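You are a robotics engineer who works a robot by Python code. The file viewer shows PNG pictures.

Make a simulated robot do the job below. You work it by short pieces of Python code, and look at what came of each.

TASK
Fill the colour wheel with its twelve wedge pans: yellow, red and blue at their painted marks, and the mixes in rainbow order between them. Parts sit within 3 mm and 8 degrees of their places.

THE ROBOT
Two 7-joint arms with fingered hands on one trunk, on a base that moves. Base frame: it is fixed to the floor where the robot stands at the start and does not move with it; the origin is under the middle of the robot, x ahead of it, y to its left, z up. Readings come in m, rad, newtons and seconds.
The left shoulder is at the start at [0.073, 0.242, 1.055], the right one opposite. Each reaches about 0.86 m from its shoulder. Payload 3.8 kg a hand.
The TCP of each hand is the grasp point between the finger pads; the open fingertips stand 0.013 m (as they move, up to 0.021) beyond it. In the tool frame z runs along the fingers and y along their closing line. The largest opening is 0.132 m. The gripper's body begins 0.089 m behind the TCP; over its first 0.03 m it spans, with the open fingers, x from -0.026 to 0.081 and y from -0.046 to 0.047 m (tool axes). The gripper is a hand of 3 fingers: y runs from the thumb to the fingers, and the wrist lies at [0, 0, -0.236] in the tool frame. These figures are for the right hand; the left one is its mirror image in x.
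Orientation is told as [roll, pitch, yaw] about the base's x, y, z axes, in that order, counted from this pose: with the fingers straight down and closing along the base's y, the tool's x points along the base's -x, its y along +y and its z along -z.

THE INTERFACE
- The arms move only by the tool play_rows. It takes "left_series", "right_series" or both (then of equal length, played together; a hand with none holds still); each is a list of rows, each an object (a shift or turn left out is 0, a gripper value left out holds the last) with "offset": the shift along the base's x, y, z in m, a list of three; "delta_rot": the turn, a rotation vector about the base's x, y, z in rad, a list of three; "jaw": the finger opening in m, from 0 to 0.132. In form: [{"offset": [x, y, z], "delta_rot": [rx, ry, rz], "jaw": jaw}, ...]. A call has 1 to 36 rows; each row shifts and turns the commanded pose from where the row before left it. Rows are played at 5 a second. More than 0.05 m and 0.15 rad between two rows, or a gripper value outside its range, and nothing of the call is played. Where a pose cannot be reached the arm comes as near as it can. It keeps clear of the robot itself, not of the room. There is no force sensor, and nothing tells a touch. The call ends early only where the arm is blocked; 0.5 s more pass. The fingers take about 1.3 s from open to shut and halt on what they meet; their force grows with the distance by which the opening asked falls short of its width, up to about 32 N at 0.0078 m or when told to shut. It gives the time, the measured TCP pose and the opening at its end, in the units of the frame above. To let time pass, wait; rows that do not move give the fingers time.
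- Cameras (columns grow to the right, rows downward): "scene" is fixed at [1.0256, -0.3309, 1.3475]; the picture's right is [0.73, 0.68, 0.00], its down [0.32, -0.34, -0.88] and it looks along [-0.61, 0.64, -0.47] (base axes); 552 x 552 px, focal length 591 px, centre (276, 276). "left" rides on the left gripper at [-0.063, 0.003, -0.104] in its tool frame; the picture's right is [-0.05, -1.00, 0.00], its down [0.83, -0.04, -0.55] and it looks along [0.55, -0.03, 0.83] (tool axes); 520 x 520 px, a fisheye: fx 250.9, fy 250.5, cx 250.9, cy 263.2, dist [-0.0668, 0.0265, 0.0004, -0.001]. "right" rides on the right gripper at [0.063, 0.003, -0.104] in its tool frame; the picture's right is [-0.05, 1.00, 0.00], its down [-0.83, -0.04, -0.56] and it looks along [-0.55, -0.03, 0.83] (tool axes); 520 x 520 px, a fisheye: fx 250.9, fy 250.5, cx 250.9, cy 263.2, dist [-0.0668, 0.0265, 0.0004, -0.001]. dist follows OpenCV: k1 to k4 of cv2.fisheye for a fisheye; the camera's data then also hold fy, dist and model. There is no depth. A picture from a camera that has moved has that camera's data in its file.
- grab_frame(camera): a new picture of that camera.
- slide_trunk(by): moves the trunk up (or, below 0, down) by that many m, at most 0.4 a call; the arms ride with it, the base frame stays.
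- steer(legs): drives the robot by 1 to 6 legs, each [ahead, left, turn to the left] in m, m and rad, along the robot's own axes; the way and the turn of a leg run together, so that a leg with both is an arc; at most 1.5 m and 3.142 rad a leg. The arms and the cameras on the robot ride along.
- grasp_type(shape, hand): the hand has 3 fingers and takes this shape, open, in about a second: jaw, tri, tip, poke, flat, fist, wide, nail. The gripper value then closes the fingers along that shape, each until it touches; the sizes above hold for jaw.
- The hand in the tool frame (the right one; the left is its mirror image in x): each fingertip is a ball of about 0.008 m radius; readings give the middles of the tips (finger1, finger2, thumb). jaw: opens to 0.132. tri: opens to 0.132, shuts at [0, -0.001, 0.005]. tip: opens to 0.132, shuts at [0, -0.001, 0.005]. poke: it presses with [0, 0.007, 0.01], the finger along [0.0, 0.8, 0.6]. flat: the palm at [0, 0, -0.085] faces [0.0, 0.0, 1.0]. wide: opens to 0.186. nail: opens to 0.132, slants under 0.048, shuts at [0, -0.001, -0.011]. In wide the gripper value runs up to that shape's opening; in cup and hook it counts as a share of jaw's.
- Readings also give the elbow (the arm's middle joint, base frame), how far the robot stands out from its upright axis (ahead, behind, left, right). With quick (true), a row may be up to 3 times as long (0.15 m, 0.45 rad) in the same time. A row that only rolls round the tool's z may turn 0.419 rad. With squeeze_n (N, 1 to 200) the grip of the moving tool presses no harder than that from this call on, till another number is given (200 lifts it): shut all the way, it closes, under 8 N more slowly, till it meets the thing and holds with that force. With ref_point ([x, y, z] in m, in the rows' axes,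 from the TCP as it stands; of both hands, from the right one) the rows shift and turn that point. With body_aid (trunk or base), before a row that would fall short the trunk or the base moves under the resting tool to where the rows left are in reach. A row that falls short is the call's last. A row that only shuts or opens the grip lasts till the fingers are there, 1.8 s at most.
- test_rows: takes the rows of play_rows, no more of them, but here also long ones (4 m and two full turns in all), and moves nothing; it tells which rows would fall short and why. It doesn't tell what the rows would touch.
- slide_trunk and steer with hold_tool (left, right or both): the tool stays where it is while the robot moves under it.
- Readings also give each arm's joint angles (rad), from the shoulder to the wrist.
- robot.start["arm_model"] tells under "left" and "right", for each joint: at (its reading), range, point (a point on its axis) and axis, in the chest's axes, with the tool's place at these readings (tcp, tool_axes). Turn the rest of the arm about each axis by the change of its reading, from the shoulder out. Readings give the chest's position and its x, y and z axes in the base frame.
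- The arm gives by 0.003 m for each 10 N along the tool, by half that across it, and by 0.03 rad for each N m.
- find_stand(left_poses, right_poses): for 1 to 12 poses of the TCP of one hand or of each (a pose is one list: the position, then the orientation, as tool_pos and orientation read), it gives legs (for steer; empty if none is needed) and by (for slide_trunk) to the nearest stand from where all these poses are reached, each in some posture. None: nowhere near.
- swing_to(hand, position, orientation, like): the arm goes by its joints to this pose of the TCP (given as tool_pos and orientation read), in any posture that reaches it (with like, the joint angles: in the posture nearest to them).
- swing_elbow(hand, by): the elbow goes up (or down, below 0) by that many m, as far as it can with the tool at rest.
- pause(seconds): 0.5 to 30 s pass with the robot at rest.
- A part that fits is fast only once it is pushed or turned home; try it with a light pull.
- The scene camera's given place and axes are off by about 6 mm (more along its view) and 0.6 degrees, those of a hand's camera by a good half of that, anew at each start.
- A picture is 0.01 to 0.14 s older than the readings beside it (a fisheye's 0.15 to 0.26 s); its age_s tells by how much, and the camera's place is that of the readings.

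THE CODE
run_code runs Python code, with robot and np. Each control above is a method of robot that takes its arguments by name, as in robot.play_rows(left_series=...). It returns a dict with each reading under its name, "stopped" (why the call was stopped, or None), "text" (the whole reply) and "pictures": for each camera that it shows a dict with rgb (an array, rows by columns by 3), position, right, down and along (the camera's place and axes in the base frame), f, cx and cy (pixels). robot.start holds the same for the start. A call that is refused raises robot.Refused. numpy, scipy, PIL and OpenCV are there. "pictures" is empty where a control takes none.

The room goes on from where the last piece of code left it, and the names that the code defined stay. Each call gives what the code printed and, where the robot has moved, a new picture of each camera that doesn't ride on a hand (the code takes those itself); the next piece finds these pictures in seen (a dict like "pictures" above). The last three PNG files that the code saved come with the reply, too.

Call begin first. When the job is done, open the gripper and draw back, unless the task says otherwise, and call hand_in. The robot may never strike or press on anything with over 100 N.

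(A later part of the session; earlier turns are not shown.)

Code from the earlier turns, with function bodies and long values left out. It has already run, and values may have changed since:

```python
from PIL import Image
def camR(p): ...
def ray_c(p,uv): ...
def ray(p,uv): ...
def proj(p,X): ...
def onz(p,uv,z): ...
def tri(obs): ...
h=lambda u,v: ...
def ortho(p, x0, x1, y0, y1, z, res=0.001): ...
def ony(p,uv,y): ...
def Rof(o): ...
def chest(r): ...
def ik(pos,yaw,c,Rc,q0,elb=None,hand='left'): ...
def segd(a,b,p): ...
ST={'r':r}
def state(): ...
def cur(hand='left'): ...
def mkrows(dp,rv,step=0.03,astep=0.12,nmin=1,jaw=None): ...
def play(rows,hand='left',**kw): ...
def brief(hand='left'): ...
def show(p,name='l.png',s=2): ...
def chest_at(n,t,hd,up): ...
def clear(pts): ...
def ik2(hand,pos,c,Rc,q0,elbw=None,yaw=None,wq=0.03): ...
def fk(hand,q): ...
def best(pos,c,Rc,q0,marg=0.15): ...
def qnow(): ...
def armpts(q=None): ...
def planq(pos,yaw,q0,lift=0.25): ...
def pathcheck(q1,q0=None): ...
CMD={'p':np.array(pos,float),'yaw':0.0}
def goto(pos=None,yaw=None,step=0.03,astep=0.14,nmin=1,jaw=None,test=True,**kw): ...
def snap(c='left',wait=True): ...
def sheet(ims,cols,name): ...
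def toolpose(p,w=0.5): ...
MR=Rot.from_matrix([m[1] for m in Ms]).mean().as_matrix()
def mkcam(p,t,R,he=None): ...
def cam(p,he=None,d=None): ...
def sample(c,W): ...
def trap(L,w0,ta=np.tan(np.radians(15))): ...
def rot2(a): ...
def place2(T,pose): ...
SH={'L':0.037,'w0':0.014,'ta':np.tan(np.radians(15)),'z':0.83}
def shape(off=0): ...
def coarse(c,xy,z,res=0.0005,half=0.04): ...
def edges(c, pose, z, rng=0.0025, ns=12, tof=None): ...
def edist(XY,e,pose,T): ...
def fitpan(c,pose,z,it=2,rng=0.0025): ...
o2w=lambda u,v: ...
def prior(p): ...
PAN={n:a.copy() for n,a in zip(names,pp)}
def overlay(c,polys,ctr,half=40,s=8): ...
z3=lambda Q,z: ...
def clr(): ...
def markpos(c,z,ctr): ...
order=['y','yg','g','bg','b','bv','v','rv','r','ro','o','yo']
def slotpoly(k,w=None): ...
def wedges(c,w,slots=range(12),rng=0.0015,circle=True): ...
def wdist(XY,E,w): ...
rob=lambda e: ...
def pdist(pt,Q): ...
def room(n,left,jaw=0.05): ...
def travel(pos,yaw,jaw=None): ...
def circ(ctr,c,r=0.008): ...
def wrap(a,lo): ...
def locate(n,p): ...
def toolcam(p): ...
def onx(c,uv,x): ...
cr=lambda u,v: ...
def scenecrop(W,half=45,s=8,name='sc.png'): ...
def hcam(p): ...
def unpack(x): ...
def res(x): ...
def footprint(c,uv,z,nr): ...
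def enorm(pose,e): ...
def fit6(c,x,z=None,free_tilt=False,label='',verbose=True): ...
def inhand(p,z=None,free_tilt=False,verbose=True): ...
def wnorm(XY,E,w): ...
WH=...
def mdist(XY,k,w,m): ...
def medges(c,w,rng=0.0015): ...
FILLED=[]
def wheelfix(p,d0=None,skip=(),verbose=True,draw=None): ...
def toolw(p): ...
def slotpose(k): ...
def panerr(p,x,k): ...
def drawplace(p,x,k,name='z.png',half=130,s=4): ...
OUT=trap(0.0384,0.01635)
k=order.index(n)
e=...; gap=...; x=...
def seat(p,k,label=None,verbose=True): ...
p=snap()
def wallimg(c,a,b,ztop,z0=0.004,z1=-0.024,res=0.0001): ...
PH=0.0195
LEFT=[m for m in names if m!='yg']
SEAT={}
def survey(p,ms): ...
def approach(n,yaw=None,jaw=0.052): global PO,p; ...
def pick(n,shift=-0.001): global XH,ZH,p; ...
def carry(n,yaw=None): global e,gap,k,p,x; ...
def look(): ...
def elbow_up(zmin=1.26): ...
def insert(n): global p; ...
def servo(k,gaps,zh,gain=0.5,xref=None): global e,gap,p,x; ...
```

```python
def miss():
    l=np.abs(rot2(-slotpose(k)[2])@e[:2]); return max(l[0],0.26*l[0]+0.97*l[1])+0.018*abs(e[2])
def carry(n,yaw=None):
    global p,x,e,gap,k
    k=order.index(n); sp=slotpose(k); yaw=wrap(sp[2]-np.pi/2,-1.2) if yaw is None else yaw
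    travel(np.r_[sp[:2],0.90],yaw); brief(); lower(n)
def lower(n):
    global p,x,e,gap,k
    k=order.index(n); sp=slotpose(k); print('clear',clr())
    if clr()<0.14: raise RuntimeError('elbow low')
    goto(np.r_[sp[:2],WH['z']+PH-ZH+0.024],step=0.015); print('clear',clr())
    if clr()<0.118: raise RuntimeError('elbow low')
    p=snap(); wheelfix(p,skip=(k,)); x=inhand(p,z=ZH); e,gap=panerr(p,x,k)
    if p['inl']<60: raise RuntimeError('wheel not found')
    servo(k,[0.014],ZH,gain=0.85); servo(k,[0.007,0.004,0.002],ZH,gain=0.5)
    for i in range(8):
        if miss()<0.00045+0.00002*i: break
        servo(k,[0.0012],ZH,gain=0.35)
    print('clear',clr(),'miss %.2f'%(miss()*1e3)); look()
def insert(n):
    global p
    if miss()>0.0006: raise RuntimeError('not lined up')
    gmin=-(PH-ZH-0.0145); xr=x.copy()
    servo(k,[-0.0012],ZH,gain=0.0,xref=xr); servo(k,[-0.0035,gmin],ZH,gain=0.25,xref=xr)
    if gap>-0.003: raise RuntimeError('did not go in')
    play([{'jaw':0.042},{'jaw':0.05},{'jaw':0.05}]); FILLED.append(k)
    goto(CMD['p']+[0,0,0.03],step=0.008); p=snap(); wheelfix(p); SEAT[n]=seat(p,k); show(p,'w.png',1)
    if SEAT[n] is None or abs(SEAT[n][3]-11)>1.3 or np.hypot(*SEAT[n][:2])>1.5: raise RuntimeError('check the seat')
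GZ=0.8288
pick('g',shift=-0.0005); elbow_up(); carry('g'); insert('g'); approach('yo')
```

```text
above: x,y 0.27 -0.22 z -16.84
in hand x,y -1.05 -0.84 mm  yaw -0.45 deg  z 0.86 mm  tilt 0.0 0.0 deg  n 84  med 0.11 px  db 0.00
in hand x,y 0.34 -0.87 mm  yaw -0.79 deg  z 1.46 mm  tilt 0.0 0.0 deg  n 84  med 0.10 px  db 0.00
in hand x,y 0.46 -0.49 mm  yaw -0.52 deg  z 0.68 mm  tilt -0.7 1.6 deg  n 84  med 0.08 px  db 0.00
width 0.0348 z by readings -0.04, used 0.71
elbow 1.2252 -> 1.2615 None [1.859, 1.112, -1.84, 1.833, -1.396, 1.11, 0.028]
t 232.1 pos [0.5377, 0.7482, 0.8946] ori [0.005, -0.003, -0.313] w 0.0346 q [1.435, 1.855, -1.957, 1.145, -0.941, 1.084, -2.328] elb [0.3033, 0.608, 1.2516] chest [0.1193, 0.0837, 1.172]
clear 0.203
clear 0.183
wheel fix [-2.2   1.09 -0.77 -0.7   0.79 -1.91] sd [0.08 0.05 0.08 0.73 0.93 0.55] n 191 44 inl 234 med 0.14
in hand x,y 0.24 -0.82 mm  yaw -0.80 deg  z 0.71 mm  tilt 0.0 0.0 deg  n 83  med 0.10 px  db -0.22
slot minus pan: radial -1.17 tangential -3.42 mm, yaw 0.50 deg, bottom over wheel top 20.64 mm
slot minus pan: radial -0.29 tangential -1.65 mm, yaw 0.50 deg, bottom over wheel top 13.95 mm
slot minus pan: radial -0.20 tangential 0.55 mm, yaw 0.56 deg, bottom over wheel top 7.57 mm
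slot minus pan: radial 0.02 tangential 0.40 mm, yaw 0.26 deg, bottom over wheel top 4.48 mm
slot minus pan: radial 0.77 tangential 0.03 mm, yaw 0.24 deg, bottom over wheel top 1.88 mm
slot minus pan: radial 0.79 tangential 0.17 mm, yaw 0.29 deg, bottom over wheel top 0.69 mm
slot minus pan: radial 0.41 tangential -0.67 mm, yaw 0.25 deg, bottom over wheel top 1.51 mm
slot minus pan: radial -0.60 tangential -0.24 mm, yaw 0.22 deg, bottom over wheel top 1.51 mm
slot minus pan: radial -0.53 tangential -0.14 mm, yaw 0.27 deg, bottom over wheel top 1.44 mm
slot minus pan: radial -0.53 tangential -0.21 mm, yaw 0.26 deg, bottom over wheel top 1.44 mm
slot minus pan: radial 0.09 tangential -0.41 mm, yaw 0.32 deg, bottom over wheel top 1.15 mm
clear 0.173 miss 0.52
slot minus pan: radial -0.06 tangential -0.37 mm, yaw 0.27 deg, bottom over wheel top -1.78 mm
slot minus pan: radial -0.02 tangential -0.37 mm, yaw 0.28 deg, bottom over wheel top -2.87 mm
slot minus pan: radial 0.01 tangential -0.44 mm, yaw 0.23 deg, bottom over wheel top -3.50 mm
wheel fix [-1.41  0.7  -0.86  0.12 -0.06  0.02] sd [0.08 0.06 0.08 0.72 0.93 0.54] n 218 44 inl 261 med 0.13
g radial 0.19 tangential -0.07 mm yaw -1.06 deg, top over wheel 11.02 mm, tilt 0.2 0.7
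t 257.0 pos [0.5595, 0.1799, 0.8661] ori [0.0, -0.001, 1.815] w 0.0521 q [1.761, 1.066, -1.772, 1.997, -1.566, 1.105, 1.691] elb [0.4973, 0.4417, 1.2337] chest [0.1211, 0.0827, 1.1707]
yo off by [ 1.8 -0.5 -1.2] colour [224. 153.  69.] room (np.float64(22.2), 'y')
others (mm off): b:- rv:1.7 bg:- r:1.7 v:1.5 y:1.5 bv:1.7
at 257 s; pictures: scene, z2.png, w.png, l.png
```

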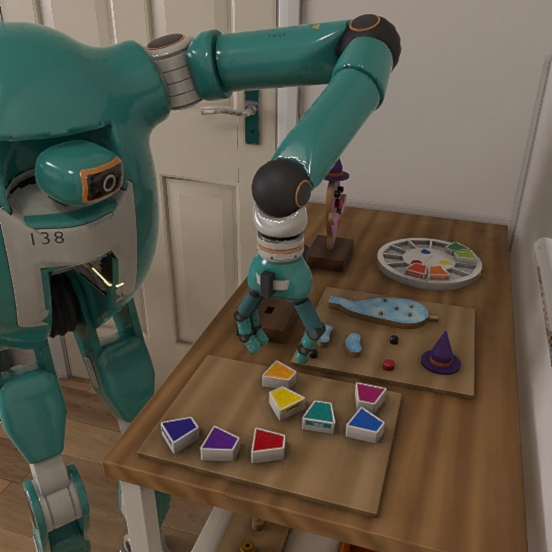

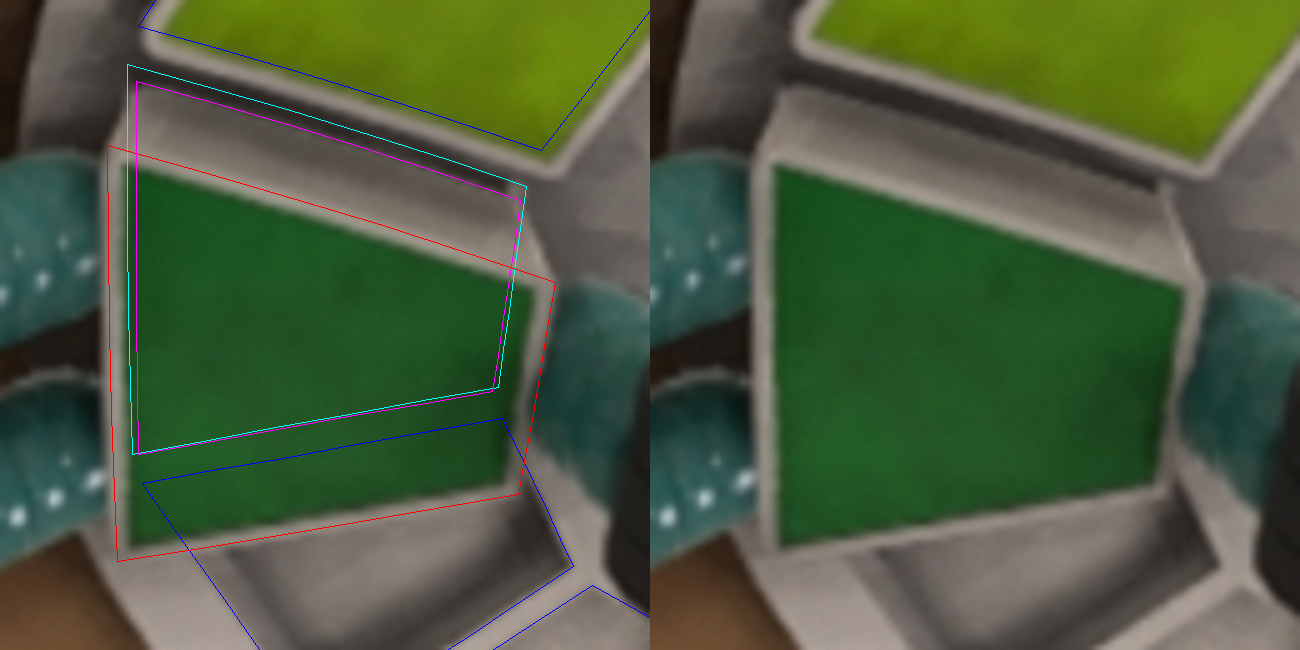

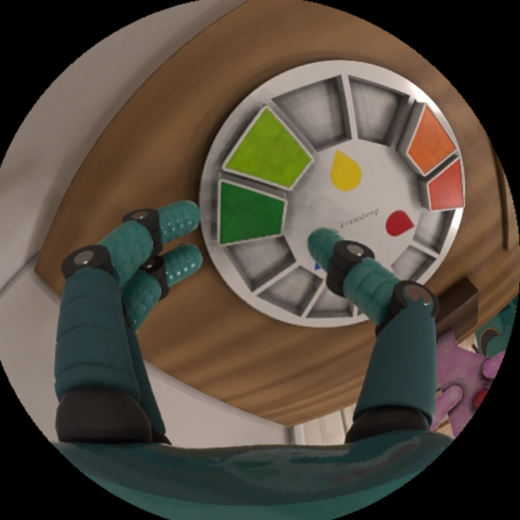

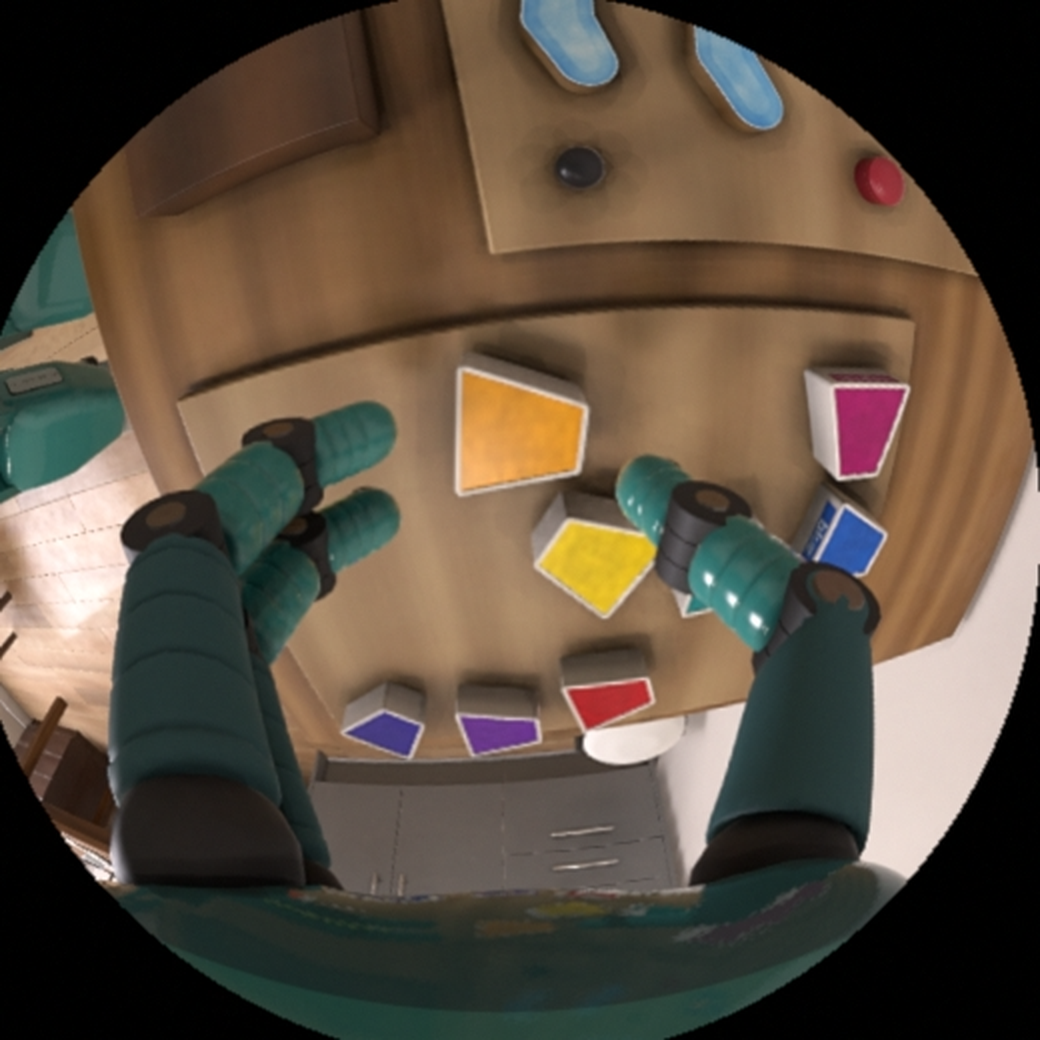

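```python
_snap=snap
def snap(c='left',wait=True):
    p=_snap(c,wait); pm,Rm=toolpose(p); Rp=camR(p)@MR.T; tp=p['position']-Rp@np.array([-0.063,0.003,-0.1035])
    CMD['p']=(pm+tp)/2; p['cmd']=(CMD['p'].copy(),CMD['yaw']); return p
def pick(n,shift=-0.0005,side=0.0,tol=0.003):
    """shift: hand centre along the pan's outward axis, from the pan's centre"""
    global p,ZH,XH
    u=np.array([np.cos(PO[2]),np.sin(PO[2])]); v=np.array([-u[1],u[0]]); tgt=PO[:2]+shift*u+side*v
    yaw=wrap(PO[2]-np.pi/2,CMD['yaw']-np.pi)
    goto(np.r_[tgt,0.846],yaw,step=0.01); q=snap(); c=hcam(q); zk=SH['z']-CMD['p'][2]
    o=coarse(c,[-shift,-side],zk); x=fit6(c,np.r_[o[0],zk,0,0],verbose=False)
    print('above: x,y %.2f %.2f z %.2f (readings %.2f)'%(x[0]*1e3,x[1]*1e3,x[3]*1e3,zk*1e3))
    if abs(x[0]+shift)>0.004 or abs(x[1]+side)>0.004: raise RuntimeError('pan is off')
    dz=0.5*(zk+x[3]-0.0003)+0.0014
    goto(CMD['p']+np.r_[0.8*rot2(PO[2])@(x[:2]+[shift,side]),dz],step=0.005)
    q=snap(); x0=inhand(q); zk=SH['z']-CMD['p'][2]
    if abs(x0[0]+shift)>tol or abs(x0[1]+side)>0.003 or not -0.0028<x0[3]<0.002: raise RuntimeError('pan is off')
    grab(n,x0,zk)
def grab(n,x0,zk):
    global p,ZH
    r=play([{'jaw':0.0},{'jaw':0.0}],squeeze_n=12); w=r['left_grip_width']
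    if not 0.032<w<0.040: raise RuntimeError(f'odd width {w}')
    goto(CMD['p']+[0,0,0.03],step=0.008); p=snap(); x1=inhand(p); inhand(p,free_tilt=True)
    ZH=0.4*(zk+0.0003)+0.6*(x1[3]-0.0003); print('width',w,'z by readings %.2f, used %.2f'%(zk*1e3,ZH*1e3))
    if abs(x1[3]-x0[3])>0.002: raise RuntimeError('pan not held as expected')
    LEFT.remove(n)
def elbow_up(zmin=1.26):
    if CMD['p'][2]<0.90: goto(np.r_[CMD['p'][:2],0.90],step=0.02)
    z=ST['r']['left_elbow'][2]
    if z<zmin-0.015:
        ST['r']=robot.swing_elbow(hand='left',by=float(zmin-z)); print('elbow',z,'->',ST['r']['left_elbow'][2],ST['r']['stopped'],ST['r']['left_joint angles']); snap()
snap(); approach('yo')
pick('yo'); elbow_up(); carry('yo'); insert('yo')
```

```text
t 259.4 pos [0.5658, 0.1795, 0.8662] ori [0.0, -0.001, 1.815] w 0.0521 q [1.751, 1.061, -1.752, 1.972, -1.559, 1.119, 1.67] elb [0.4988, 0.4387, 1.2314] chest [0.1208, 0.0829, 1.171]
yo off by [-0.9  1.  -3.2] colour [234. 162.  76.] room (np.float64(22.2), 'y')
others (mm off): b:- rv:2.1 bg:- r:2.4 v:2.6 y:2.0 bv:2.8
above: x,y 1.09 -1.07 z -19.51 (readings -20.53)
in hand x,y 0.97 0.35 mm  yaw -0.09 deg  z -0.78 mm  tilt 0.0 0.0 deg  n 84  med 0.16 px  db 0.00
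in hand x,y 0.79 0.07 mm  yaw -1.40 deg  z 0.28 mm  tilt 0.0 0.0 deg  n 83  med 0.10 px  db 0.00
in hand x,y 1.03 0.79 mm  yaw -0.83 deg  z -1.20 mm  tilt -1.2 2.4 deg  n 82  med 0.09 px  db 0.00
width 0.0361 z by readings -1.66, used -0.56
t 271.5 pos [0.5862, 0.6558, 0.8982] ori [-0.003, 0.001, -1.882] w 0.035 q [1.531, 1.812, -1.873, 1.368, -1.143, 1.112, 2.738] elb [0.3193, 0.6045, 1.2545] chest [0.1187, 0.0838, 1.1719]
clear 0.194
clear 0.178
wheel fix [ 0.36  0.37 -0.33  1.11 -0.   -2.68] sd [0.06 0.11 0.1  0.98 0.82 0.74] n 205 52 inl 257 med 0.09
in hand x,y 0.32 0.04 mm  yaw -0.76 deg  z -0.56 mm  tilt 0.0 0.0 deg  n 81  med 0.11 px  db 0.26
slot minus pan: radial 0.15 tangential -1.47 mm, yaw 0.60 deg, bottom over wheel top 23.14 mm
slot minus pan: radial 0.00 tangential -0.05 mm, yaw -0.05 deg, bottom over wheel top 14.16 mm
slot minus pan: radial -0.13 tangential 0.67 mm, yaw 0.06 deg, bottom over wheel top 7.28 mm
slot minus pan: radial 0.01 tangential 0.75 mm, yaw 0.06 deg, bottom over wheel top 4.01 mm
slot minus pan: radial 0.68 tangential -0.66 mm, yaw -0.05 deg, bottom over wheel top 1.51 mm
slot minus pan: radial -0.43 tangential -0.06 mm, yaw -0.03 deg, bottom over wheel top 1.51 mm
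clear 0.168 miss 0.44
slot minus pan: radial -0.36 tangential -0.08 mm, yaw -0.03 deg, bottom over wheel top -0.83 mm
slot minus pan: radial -0.33 tangential 0.34 mm, yaw 0.01 deg, bottom over wheel top -3.85 mm
slot minus pan: radial 0.26 tangential -0.09 mm, yaw 0.04 deg, bottom over wheel top -5.09 mm
wheel fix [ 0.9   1.05 -0.06 -0.26  0.89  0.06] sd [0.06 0.11 0.09 0.99 0.78 0.7 ] n 224 54 inl 275 med 0.11
yo radial 0.66 tangential -0.16 mm yaw -0.09 deg, top over wheel 10.74 mm, tilt 0.8 0.6
at 286 s; pictures: scene, l.png, z2.png, w.png
```

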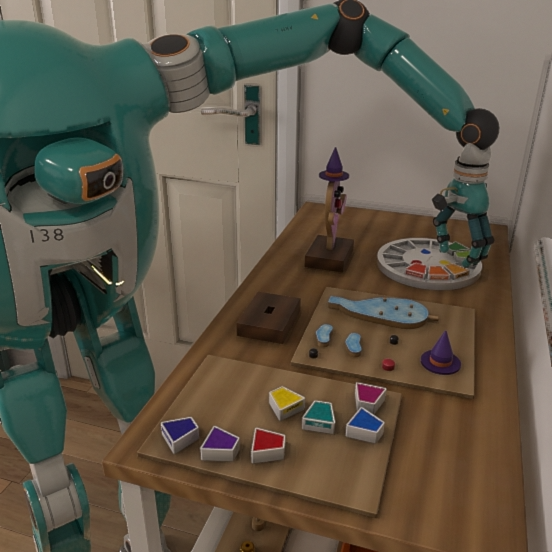

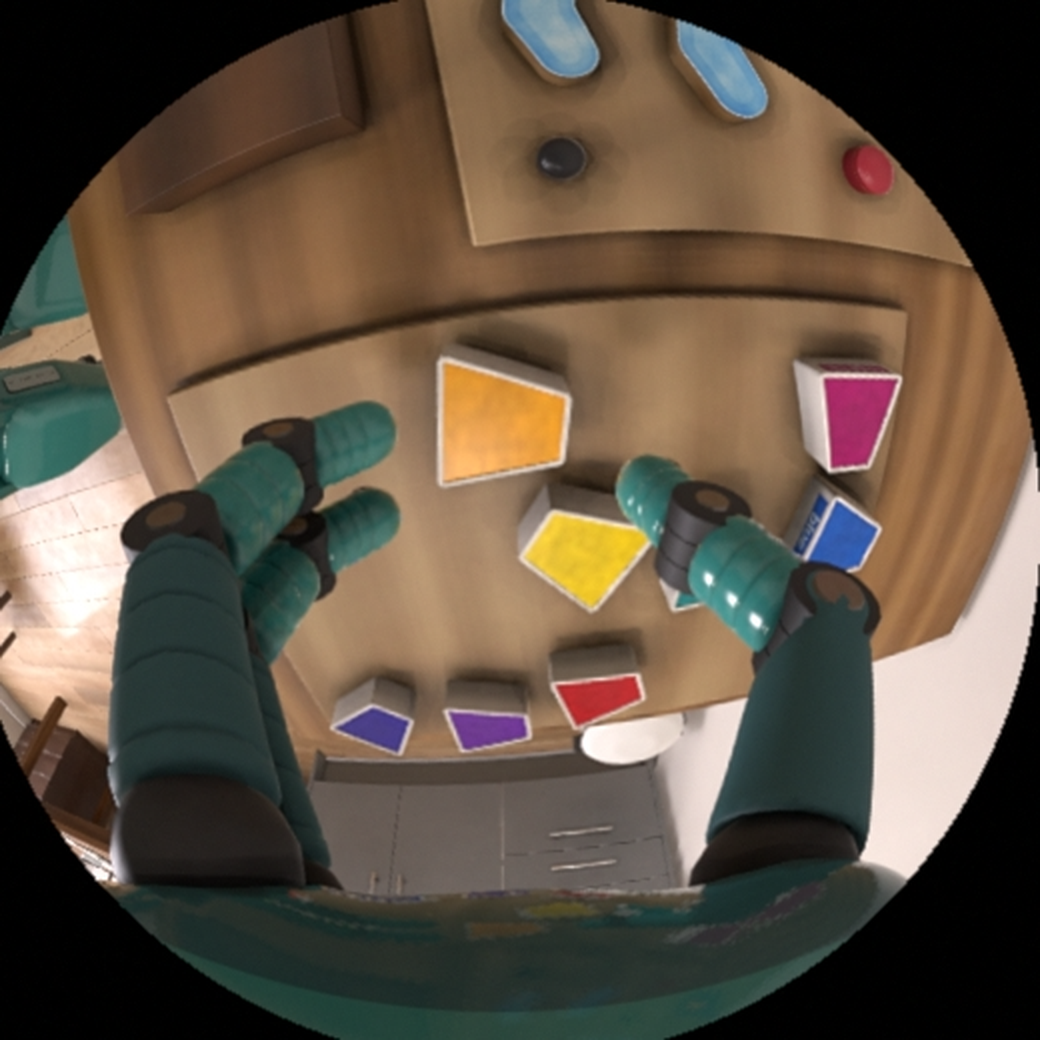

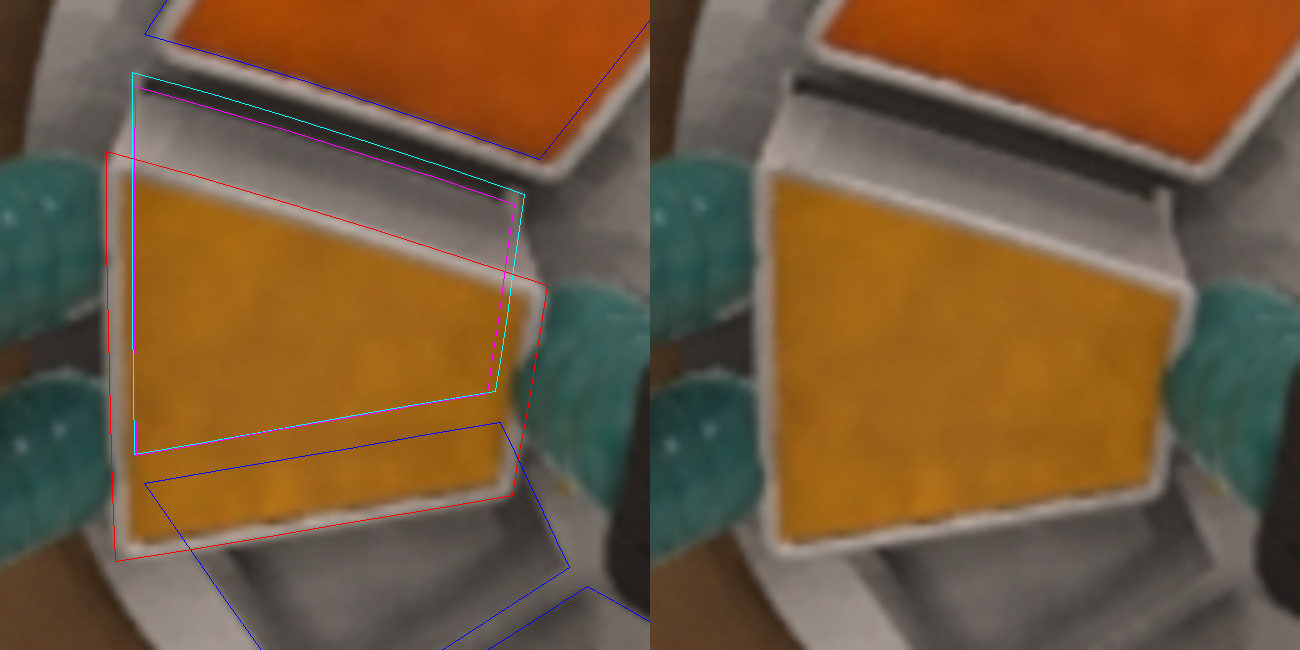

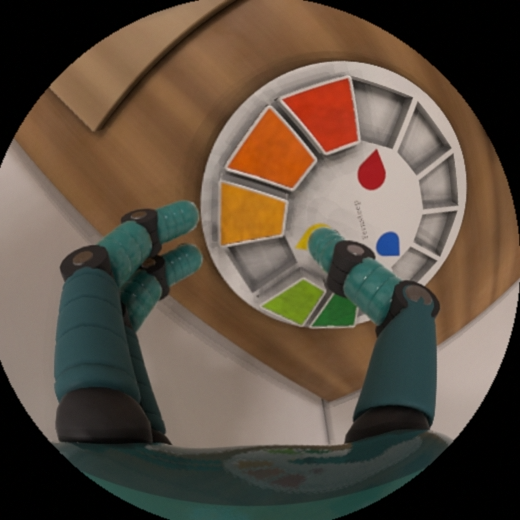

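```python
c_,Rc_=chest(ST['r'])
for n_ in ['bg','bv']:
  for yw in [wrap(PAN[n_][2]-np.pi/2,-4),wrap(PAN[n_][2]-np.pi/2,0)]:
    for lift in [-0.2,0,0.15]:
        q,er,pts=planq(np.r_[PAN[n_][:2],0.83],yw,[1.7,0.8,-1.7,1.5,-1.4,1.1,np.clip(yw-0.4,-2.8,2.8)],lift); print(n_,round(yw,2),lift,np.round(q,2),round(er,4),np.round(pts[3],2))
approach('bg',yaw=PAN['bg'][2]-np.pi/2)
```

```text
bg -2.62 -0.2 [ 1.66  0.86 -1.72  1.6  -1.57  1.11 -2.88] 0.0146 [0.52 0.39 1.19]
bg -2.62 0 [ 1.66  0.86 -1.72  1.6  -1.57  1.11 -2.88] 0.0146 [0.52 0.39 1.2 ]
bg -2.62 0.15 [ 1.66  0.86 -1.72  1.6  -1.57  1.11 -2.88] 0.0146 [0.52 0.39 1.2 ]
bg 3.66 -0.2 [ 2.05  0.61 -2.45  1.43 -0.73  0.7   2.88] 0.0035 [0.51 0.29 1.28]
bg 3.66 0 [ 2.05  0.61 -2.45  1.43 -0.73  0.7   2.88] 0.0035 [0.51 0.29 1.28]
bg 3.66 0.15 [ 2.05  0.61 -2.45  1.43 -0.73  0.7   2.88] 0.0035 [0.51 0.29 1.28]
bv -3.43 -0.2 [ 2.23  0.31 -2.34  1.86 -1.57  0.43 -2.88] 0.0325 [0.48 0.18 1.31]
bv -3.43 0 [ 2.23  0.31 -2.34  1.87 -1.57  0.43 -2.88] 0.0325 [0.48 0.18 1.31]
bv -3.43 0.15 [ 2.23  0.31 -2.35  1.87 -1.57  0.43 -2.88] 0.0325 [0.48 0.18 1.31]
bv 2.85 -0.2 [ 1.09  0.29 -0.81  1.58 -2.25  1.89  2.63] 0.0 [0.46 0.28 0.99]
bv 2.85 0 [ 1.55  0.53 -1.46  1.59 -1.71  1.35  2.85] 0.0 [0.52 0.3  1.13]
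bv 2.85 0.15 [ 2.2   0.28 -2.36  1.58 -0.79  0.6   2.56] 0.0 [0.48 0.18 1.3 ]
Traceback (most recent call last):
  File "code48", line 7, in <module>
    approach('bg',yaw=PAN['bg'][2]-np.pi/2)
    ~~~~~~~~^^^^^^^^^^^^^^^^^^^^^^^^^^^^^^^
  File "code41", line 13, in approach
    travel(np.r_[PAN[n][:2],0.868],yaw,jaw=jaw); brief()
    ~~~~~~^^^^^^^^^^^^^^^^^^^^^^^^^^^^^^^^^^^^^
  File "code26", line 29, in travel
    if 'every row is in reach' not in tx: raise RuntimeError(tx)
                                          ^^^^^^^^^^^^^^^^^^^^^^
RuntimeError: left hand would fall short: row 8 (row 8: joint 7 at its end (1 is at the shoulder); short by 0.029 m and 0.035 rad; another posture of the arm reaches the last pose; with body_aid the robot looks for a place from which the rows are in reach)
left fingertips at the last pose, as now bent (base frame): [[0.667, 0.116, 0.863], [0.687, 0.129, 0.863], [0.643, 0.181, 0.864]]
at 286 s; pictures: scene
```

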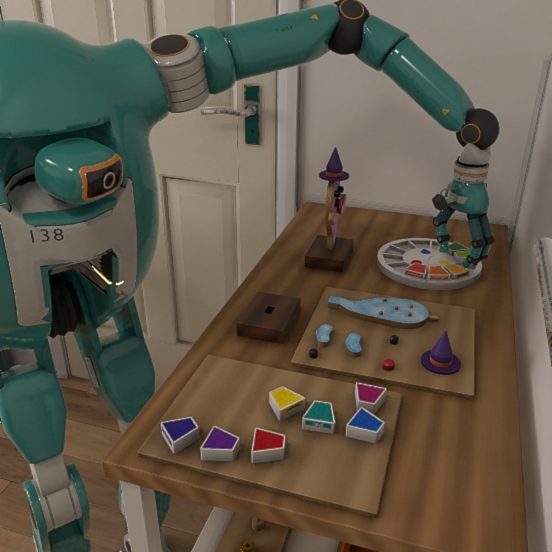

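```python
yw=PAN['bg'][2]-np.pi/2+2*np.pi
travel(np.r_[PAN['bg'][:2],0.90],3.25,jaw=0.052); brief(); elbow_up(1.32); brief()
print(robot.test_rows(left_series=[{'delta_rot':[0,0,yw-3.25]},{'offset':[0,0,-0.073]}])['text'])
```

```text
t 291.3 pos [0.6626, 0.1513, 0.8997] ori [0.003, 0.0, -3.03] w 0.0521 q [1.977, 0.867, -1.995, 1.541, -1.173, 1.038, 2.738] elb [0.5117, 0.37, 1.2778] chest [0.1209, 0.0836, 1.1705]
elbow 1.2778 -> 1.3165 None [2.136, 0.752, -2.295, 1.522, -0.901, 0.859, 2.602]
t 293.0 pos [0.6628, 0.1512, 0.8996] ori [0.003, 0.0, -3.03] w 0.0521 q [2.136, 0.752, -2.295, 1.524, -0.901, 0.859, 2.604] elb [0.5007, 0.3272, 1.3165] chest [0.1194, 0.0836, 1.1729]
every row is in reach
left fingertips at the last pose, as now bent (base frame): [[0.667, 0.116, 0.822], [0.688, 0.129, 0.822], [0.643, 0.182, 0.823]]
at 293 s; pictures: scene
```

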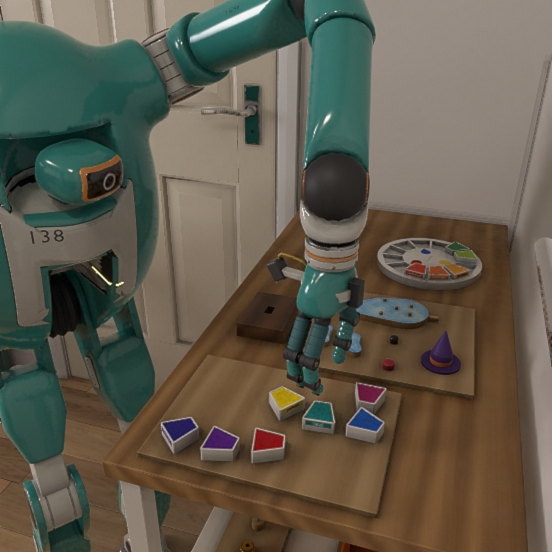

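```python
goto(None,yw,nmin=4); brief(); approach('bg',yaw=yw)
```

```text
t 294.8 pos [0.6607, 0.1512, 0.9003] ori [0.004, -0.002, -2.616] w 0.0521 q [2.182, 0.721, -2.374, 1.532, -0.817, 0.81, 2.972] elb [0.4954, 0.3143, 1.3271] chest [0.1194, 0.0836, 1.1729]
t 296.1 pos [0.6562, 0.153, 0.8683] ori [0.004, -0.002, -2.616] w 0.0521 q [2.129, 0.688, -2.391, 1.529, -0.838, 0.747, 2.991] elb [0.5061, 0.3063, 1.308] chest [0.1193, 0.0836, 1.1729]
bg off by [-0.3 -0.8 -1. ] colour [ 41. 116. 114.] room (np.float64(19.0), 'y')
others (mm off): b:1.0 rv:- r:0.4 v:1.2 y:0.7 bv:-
at 297 s; pictures: scene, l.png
```

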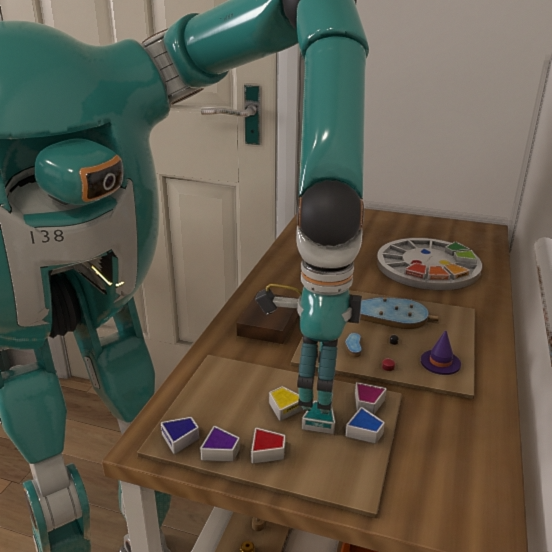

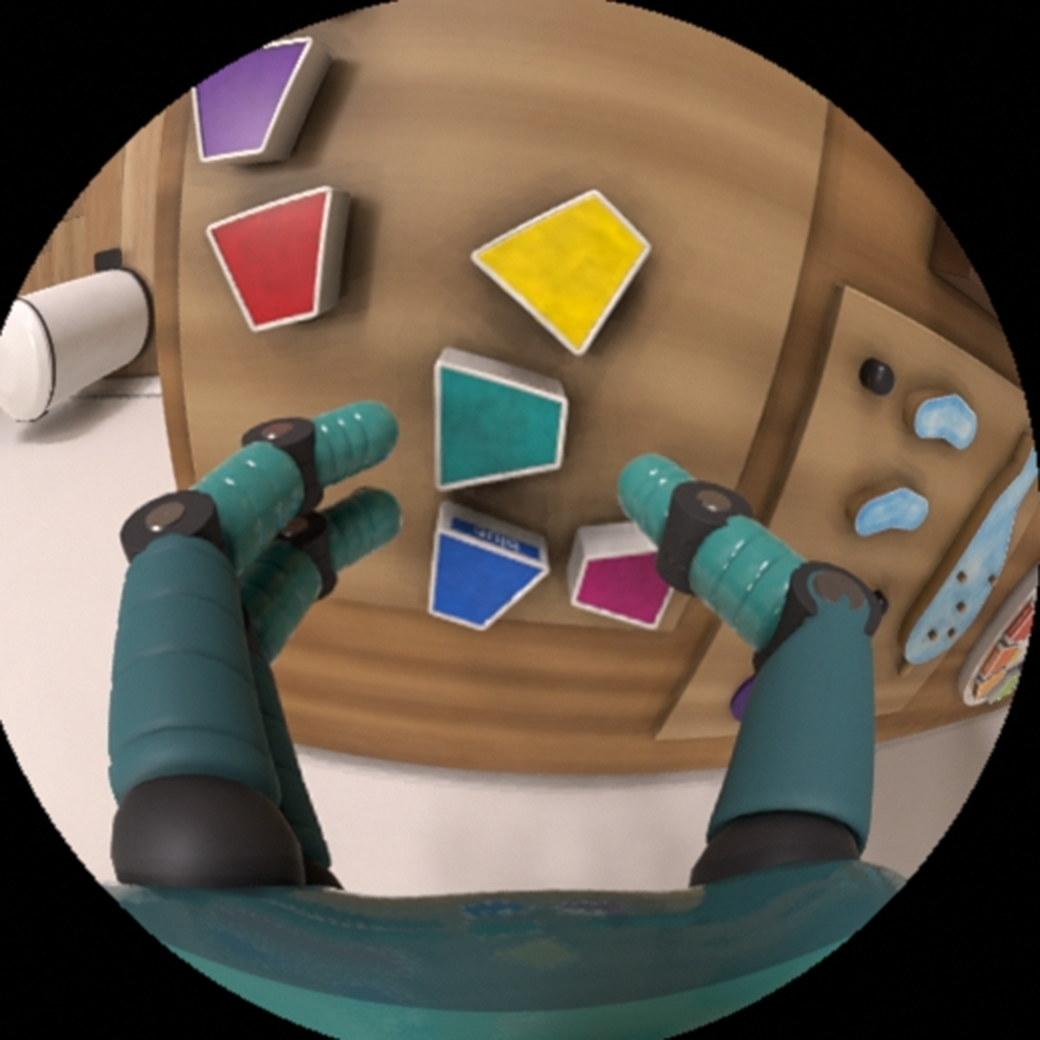

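```python
PO[2]-=0.025
pick('bg'); brief(); goto(np.r_[CMD['p'][:2],0.90],3.4); elbow_up(); carry('bg')
```

```text
above: x,y 0.45 1.06 z -20.77 (readings -19.93)
in hand x,y 0.15 0.66 mm  yaw 1.27 deg  z -2.48 mm  tilt -0.0 -0.0 deg  n 84  med 0.08 px  db 0.00
Traceback (most recent call last):
  File "code51", line 3, in <module>
    pick('bg'); brief(); goto(np.r_[CMD['p'][:2],0.90],3.4); elbow_up(); carry('bg')
    ~~~~^^^^^^
  File "code47", line 19, in pick
    grab(n,x0,zk)
    ~~~~^^^^^^^^^
  File "code47", line 24, in grab
    goto(CMD['p']+[0,0,0.03],step=0.008); p=snap(); x1=inhand(p); inhand(p,free_tilt=True)
                                                       ~~~~~~^^^
  File "code33", line 25, in inhand
    if o is None or o[1]<0.75: raise RuntimeError(f'no pan in the hand {o}')
                               ^^^^^^^^^^^^^^^^^^^^^^^^^^^^^^^^^^^^^^^^^^^^^
RuntimeError: no pan in the hand (array([-0.004 , -0.0004,  0.    ]), np.float64(0.6592303402119353), np.float64(0.00120325), array([ 40.596 , 106.9385, 103.8839], dtype=float32))
at 303 s; pictures: scene
```

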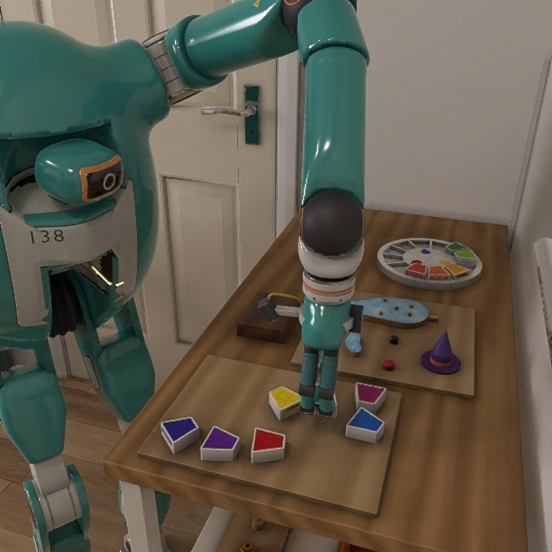

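```python
def inhand(p,z=None,free_tilt=False,verbose=True):
    c=hcam(p); o=coarse(c,[0,0],-0.001)
    if o is None or o[2]<0.0006: raise RuntimeError(f'no pan in the hand {o}')
    x0=o[0] if o[1]>0.85 else np.array([0.0003,0.0004,0.0])
    return fit6(c,np.r_[x0,-0.0015,0,0],z,free_tilt,'in hand',verbose)
x1=inhand(p); inhand(p,free_tilt=True); brief()
c=hcam(p); Image.fromarray(overlay(c,[(z3(place2(OUT,x1[:3]),x1[3]),'red'),(z3(place2(OUT,x1[:3]),x1[3]-PH),'magenta')],[255,235],half=80,s=6)).save('z3.png')
```

```text
in hand x,y 0.71 0.72 mm  yaw 0.67 deg  z -2.19 mm  tilt -0.0 -0.0 deg  n 82  med 0.08 px  db 0.00
in hand x,y 0.74 0.63 mm  yaw 0.88 deg  z -2.06 mm  tilt -0.8 -0.2 deg  n 82  med 0.06 px  db 0.00
t 302.9 pos [0.6613, 0.1518, 0.858] ori [0.002, -0.003, -2.639] w 0.0358 q [2.098, 0.672, -2.388, 1.497, -0.838, 0.744, 2.962] elb [0.51, 0.31, 1.2986] chest [0.1194, 0.0836, 1.1729]
at 303 s; pictures: z3.png
```

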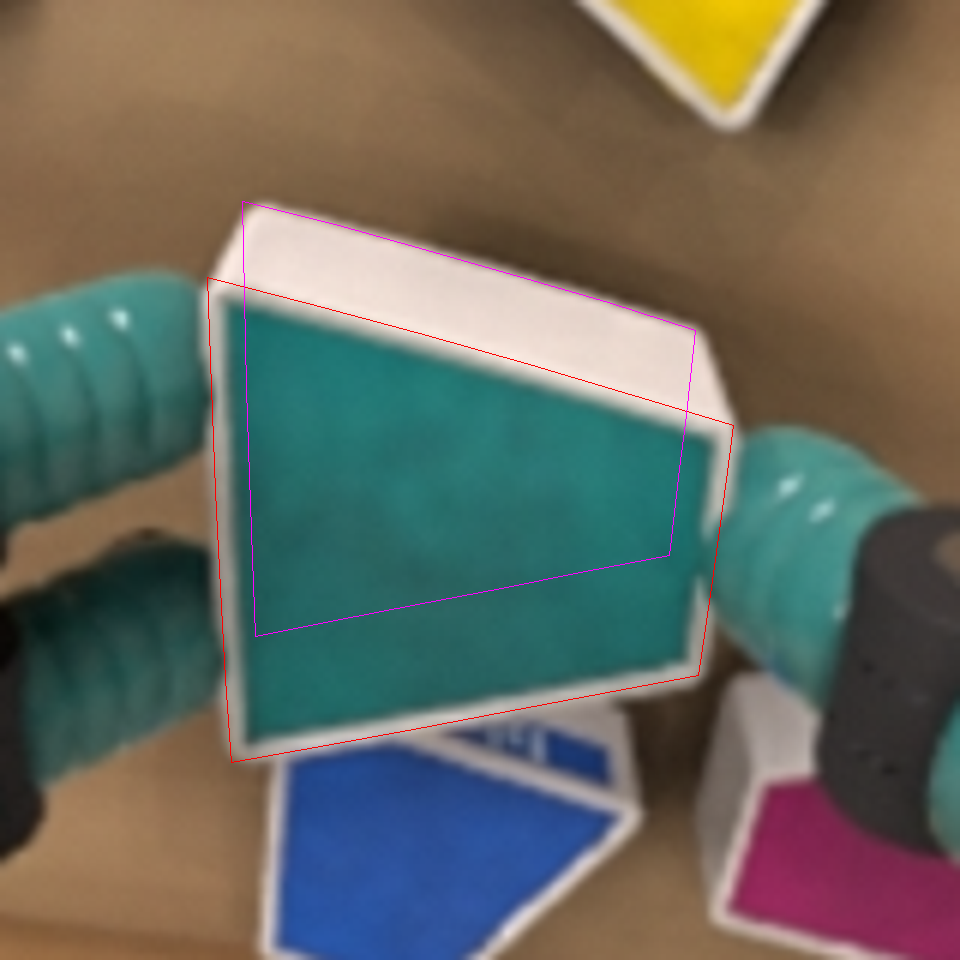

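```python
ZH=-0.0021; LEFT.remove('bg')
goto(np.r_[CMD['p'][:2],0.90],3.4); elbow_up(); carry('bg'); insert('bg'); approach('y')
```

```text
t 308.9 pos [0.5036, 0.7491, 0.9] ori [0.002, 0.0, 0.213] w 0.0347 q [1.682, 1.957, -2.196, 1.26, -1.014, 1.072, -1.778] elb [0.2664, 0.6158, 1.2643] chest [0.1174, 0.0834, 1.1733]
clear 0.208
clear 0.191
wheel fix [-0.19  0.41 -0.91 -0.39  1.   -0.26] sd [0.11 0.06 0.09 0.93 0.97 0.73] n 136 52 inl 186 med 0.11
in hand x,y -0.32 0.96 mm  yaw 0.62 deg  z -2.10 mm  tilt 0.0 0.0 deg  n 79  med 0.07 px  db -0.20
slot minus pan: radial -1.17 tangential -2.11 mm, yaw -1.00 deg, bottom over wheel top 24.08 mm
slot minus pan: radial 0.77 tangential 0.53 mm, yaw -0.05 deg, bottom over wheel top 14.15 mm
slot minus pan: radial -0.37 tangential -0.36 mm, yaw -0.16 deg, bottom over wheel top 6.81 mm
slot minus pan: radial 0.03 tangential -0.19 mm, yaw -0.24 deg, bottom over wheel top 4.05 mm
slot minus pan: radial -0.48 tangential 0.19 mm, yaw -0.26 deg, bottom over wheel top 2.27 mm
slot minus pan: radial -0.45 tangential 0.34 mm, yaw -0.19 deg, bottom over wheel top 1.30 mm
slot minus pan: radial 0.19 tangential -0.59 mm, yaw -0.25 deg, bottom over wheel top 1.08 mm
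slot minus pan: radial 0.09 tangential -0.61 mm, yaw -0.24 deg, bottom over wheel top 1.10 mm
slot minus pan: radial -0.49 tangential 0.23 mm, yaw -0.24 deg, bottom over wheel top 1.01 mm
slot minus pan: radial -0.45 tangential 0.27 mm, yaw -0.23 deg, bottom over wheel top 1.01 mm
clear 0.181 miss 0.52
slot minus pan: radial 0.48 tangential 0.86 mm, yaw -0.16 deg, bottom over wheel top -0.83 mm
slot minus pan: radial -0.08 tangential -0.44 mm, yaw -0.24 deg, bottom over wheel top -2.85 mm
slot minus pan: radial 0.22 tangential -0.03 mm, yaw 0.14 deg, bottom over wheel top -6.52 mm
wheel fix [ 0.07 -0.02 -0.96  0.82  0.84 -1.41] sd [0.11 0.06 0.08 0.89 0.94 0.74] n 168 51 inl 216 med 0.12
bg radial 0.41 tangential -0.32 mm yaw -0.03 deg, top over wheel 10.22 mm, tilt -0.1 0.8
t 333.3 pos [0.6068, 0.1413, 0.8669] ori [0.001, 0.002, -1.759] w 0.0524 q [1.726, 0.913, -1.712, 1.742, -1.494, 1.152, -2.0] elb [0.5101, 0.3996, 1.2231] chest [0.1176, 0.0841, 1.1732]
y off by [ 0.4 -0.4  0.9] colour [211. 176.  20.] room (np.float64(33.0), 'r')
others (mm off): b:- rv:0.6 r:0.2 v:1.2 bv:-
at 334 s; pictures: scene, z2.png, w.png, l.png
```

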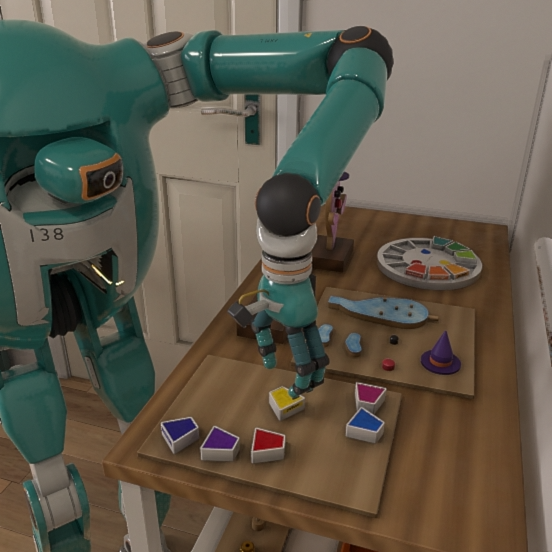

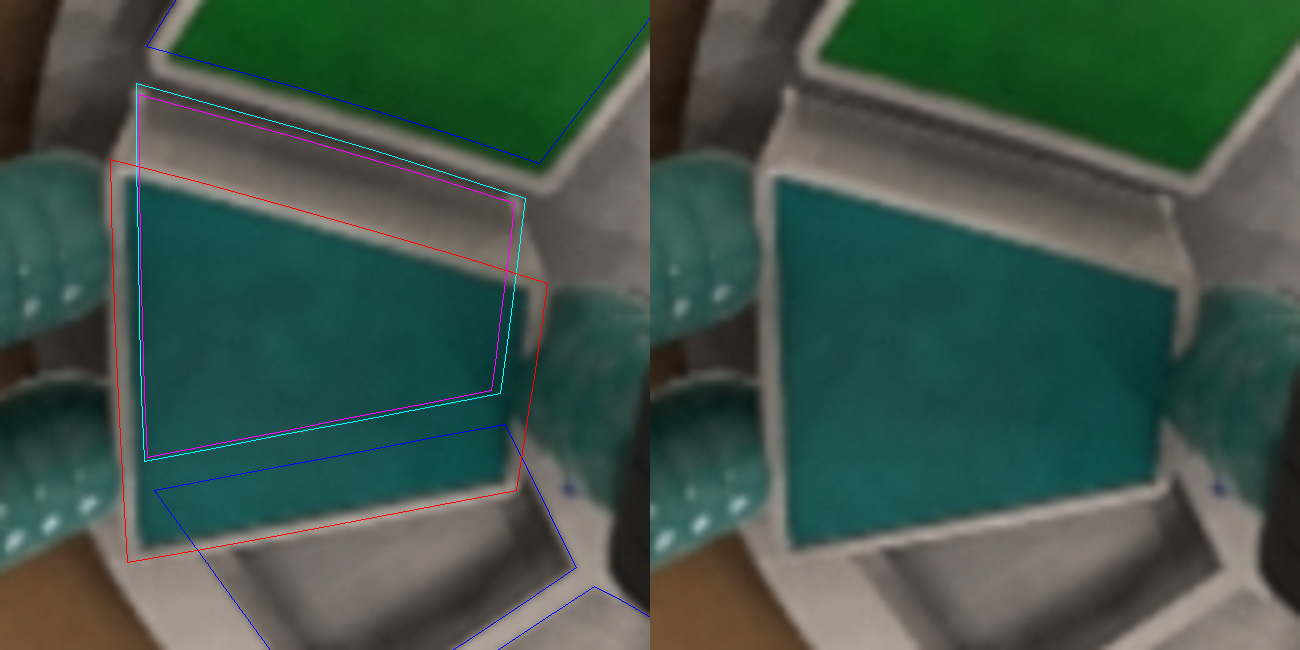

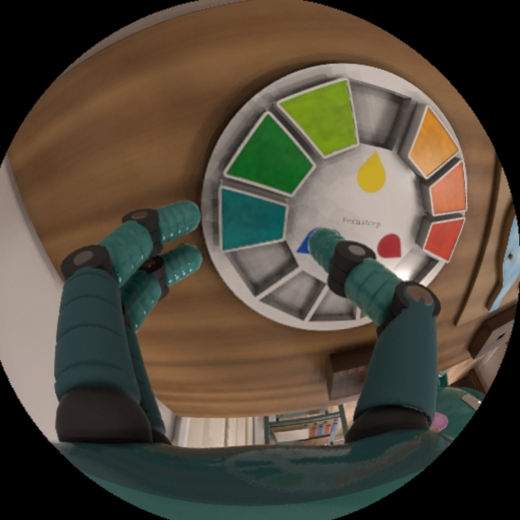

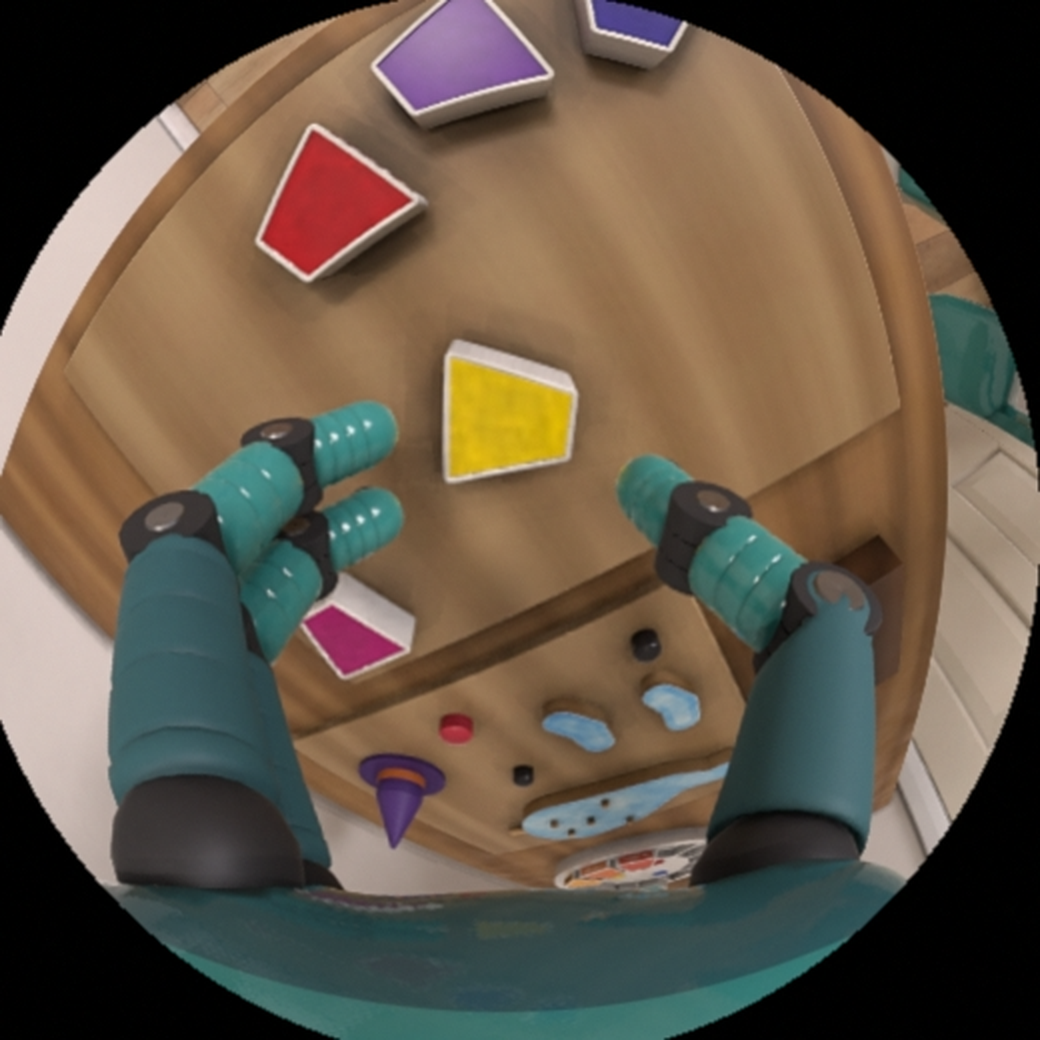

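```python
pick('y'); elbow_up()
sp=slotpose(0)
for yw in [sp[2]-np.pi/2,sp[2]+1.5*np.pi]:
    for lift in [-0.2,0,0.15,0.3]:
        q,er,pts=planq(np.r_[sp[:2],0.83],yw,[1.5,1.8,-1.9,1.2,-1.0,1.0,np.clip(yw-1.8,-2.8,2.8)],lift); print(round(yw,2),lift,np.round(q,2),round(er,4),np.round(pts[3],2),round(clear(pts),3))
```

```text
above: x,y 0.40 1.84 z -19.45 (readings -19.49)
in hand x,y -0.02 0.64 mm  yaw -0.46 deg  z -0.37 mm  tilt 0.0 0.0 deg  n 84  med 0.12 px  db 0.00
in hand x,y 0.46 0.31 mm  yaw -0.34 deg  z 0.13 mm  tilt -0.0 0.0 deg  n 83  med 0.13 px  db 0.00
in hand x,y 0.76 1.07 mm  yaw 0.34 deg  z -1.43 mm  tilt -2.0 2.6 deg  n 83  med 0.10 px  db 0.00
width 0.0348 z by readings -0.43, used -0.16
elbow 1.2406 -> 1.2639 None [1.871, 0.934, -1.813, 1.775, -1.384, 1.115, -2.016]
-1.36 -0.2 [ 0.29  1.56 -0.41  1.29 -1.57  1.24 -2.88] 0.0193 [0.3  0.62 1.16] 0.123
-1.36 0 [ 0.29  1.56 -0.42  1.29 -1.56  1.24 -2.88] 0.0193 [0.3  0.62 1.16] 0.123
-1.36 0.15 [ 0.29  1.56 -0.42  1.29 -1.56  1.24 -2.88] 0.0193 [0.3  0.62 1.16] 0.123
-1.36 0.3 [ 0.29  1.56 -0.42  1.29 -1.56  1.24 -2.88] 0.0193 [0.3  0.62 1.16] 0.124
4.92 -0.2 [ 1.64  1.56 -2.45  1.08 -0.62  0.88  2.88] 0.0027 [0.38 0.57 1.24] 0.179
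4.92 0 [ 1.64  1.56 -2.45  1.08 -0.62  0.88  2.88] 0.0027 [0.38 0.57 1.24] 0.179
4.92 0.15 [ 1.64  1.56 -2.45  1.08 -0.62  0.88  2.88] 0.0027 [0.38 0.57 1.24] 0.179
4.92 0.3 [ 1.64  1.56 -2.45  1.08 -0.62  0.88  2.88] 0.0026 [0.38 0.57 1.24] 0.179
at 343 s; pictures: scene
```

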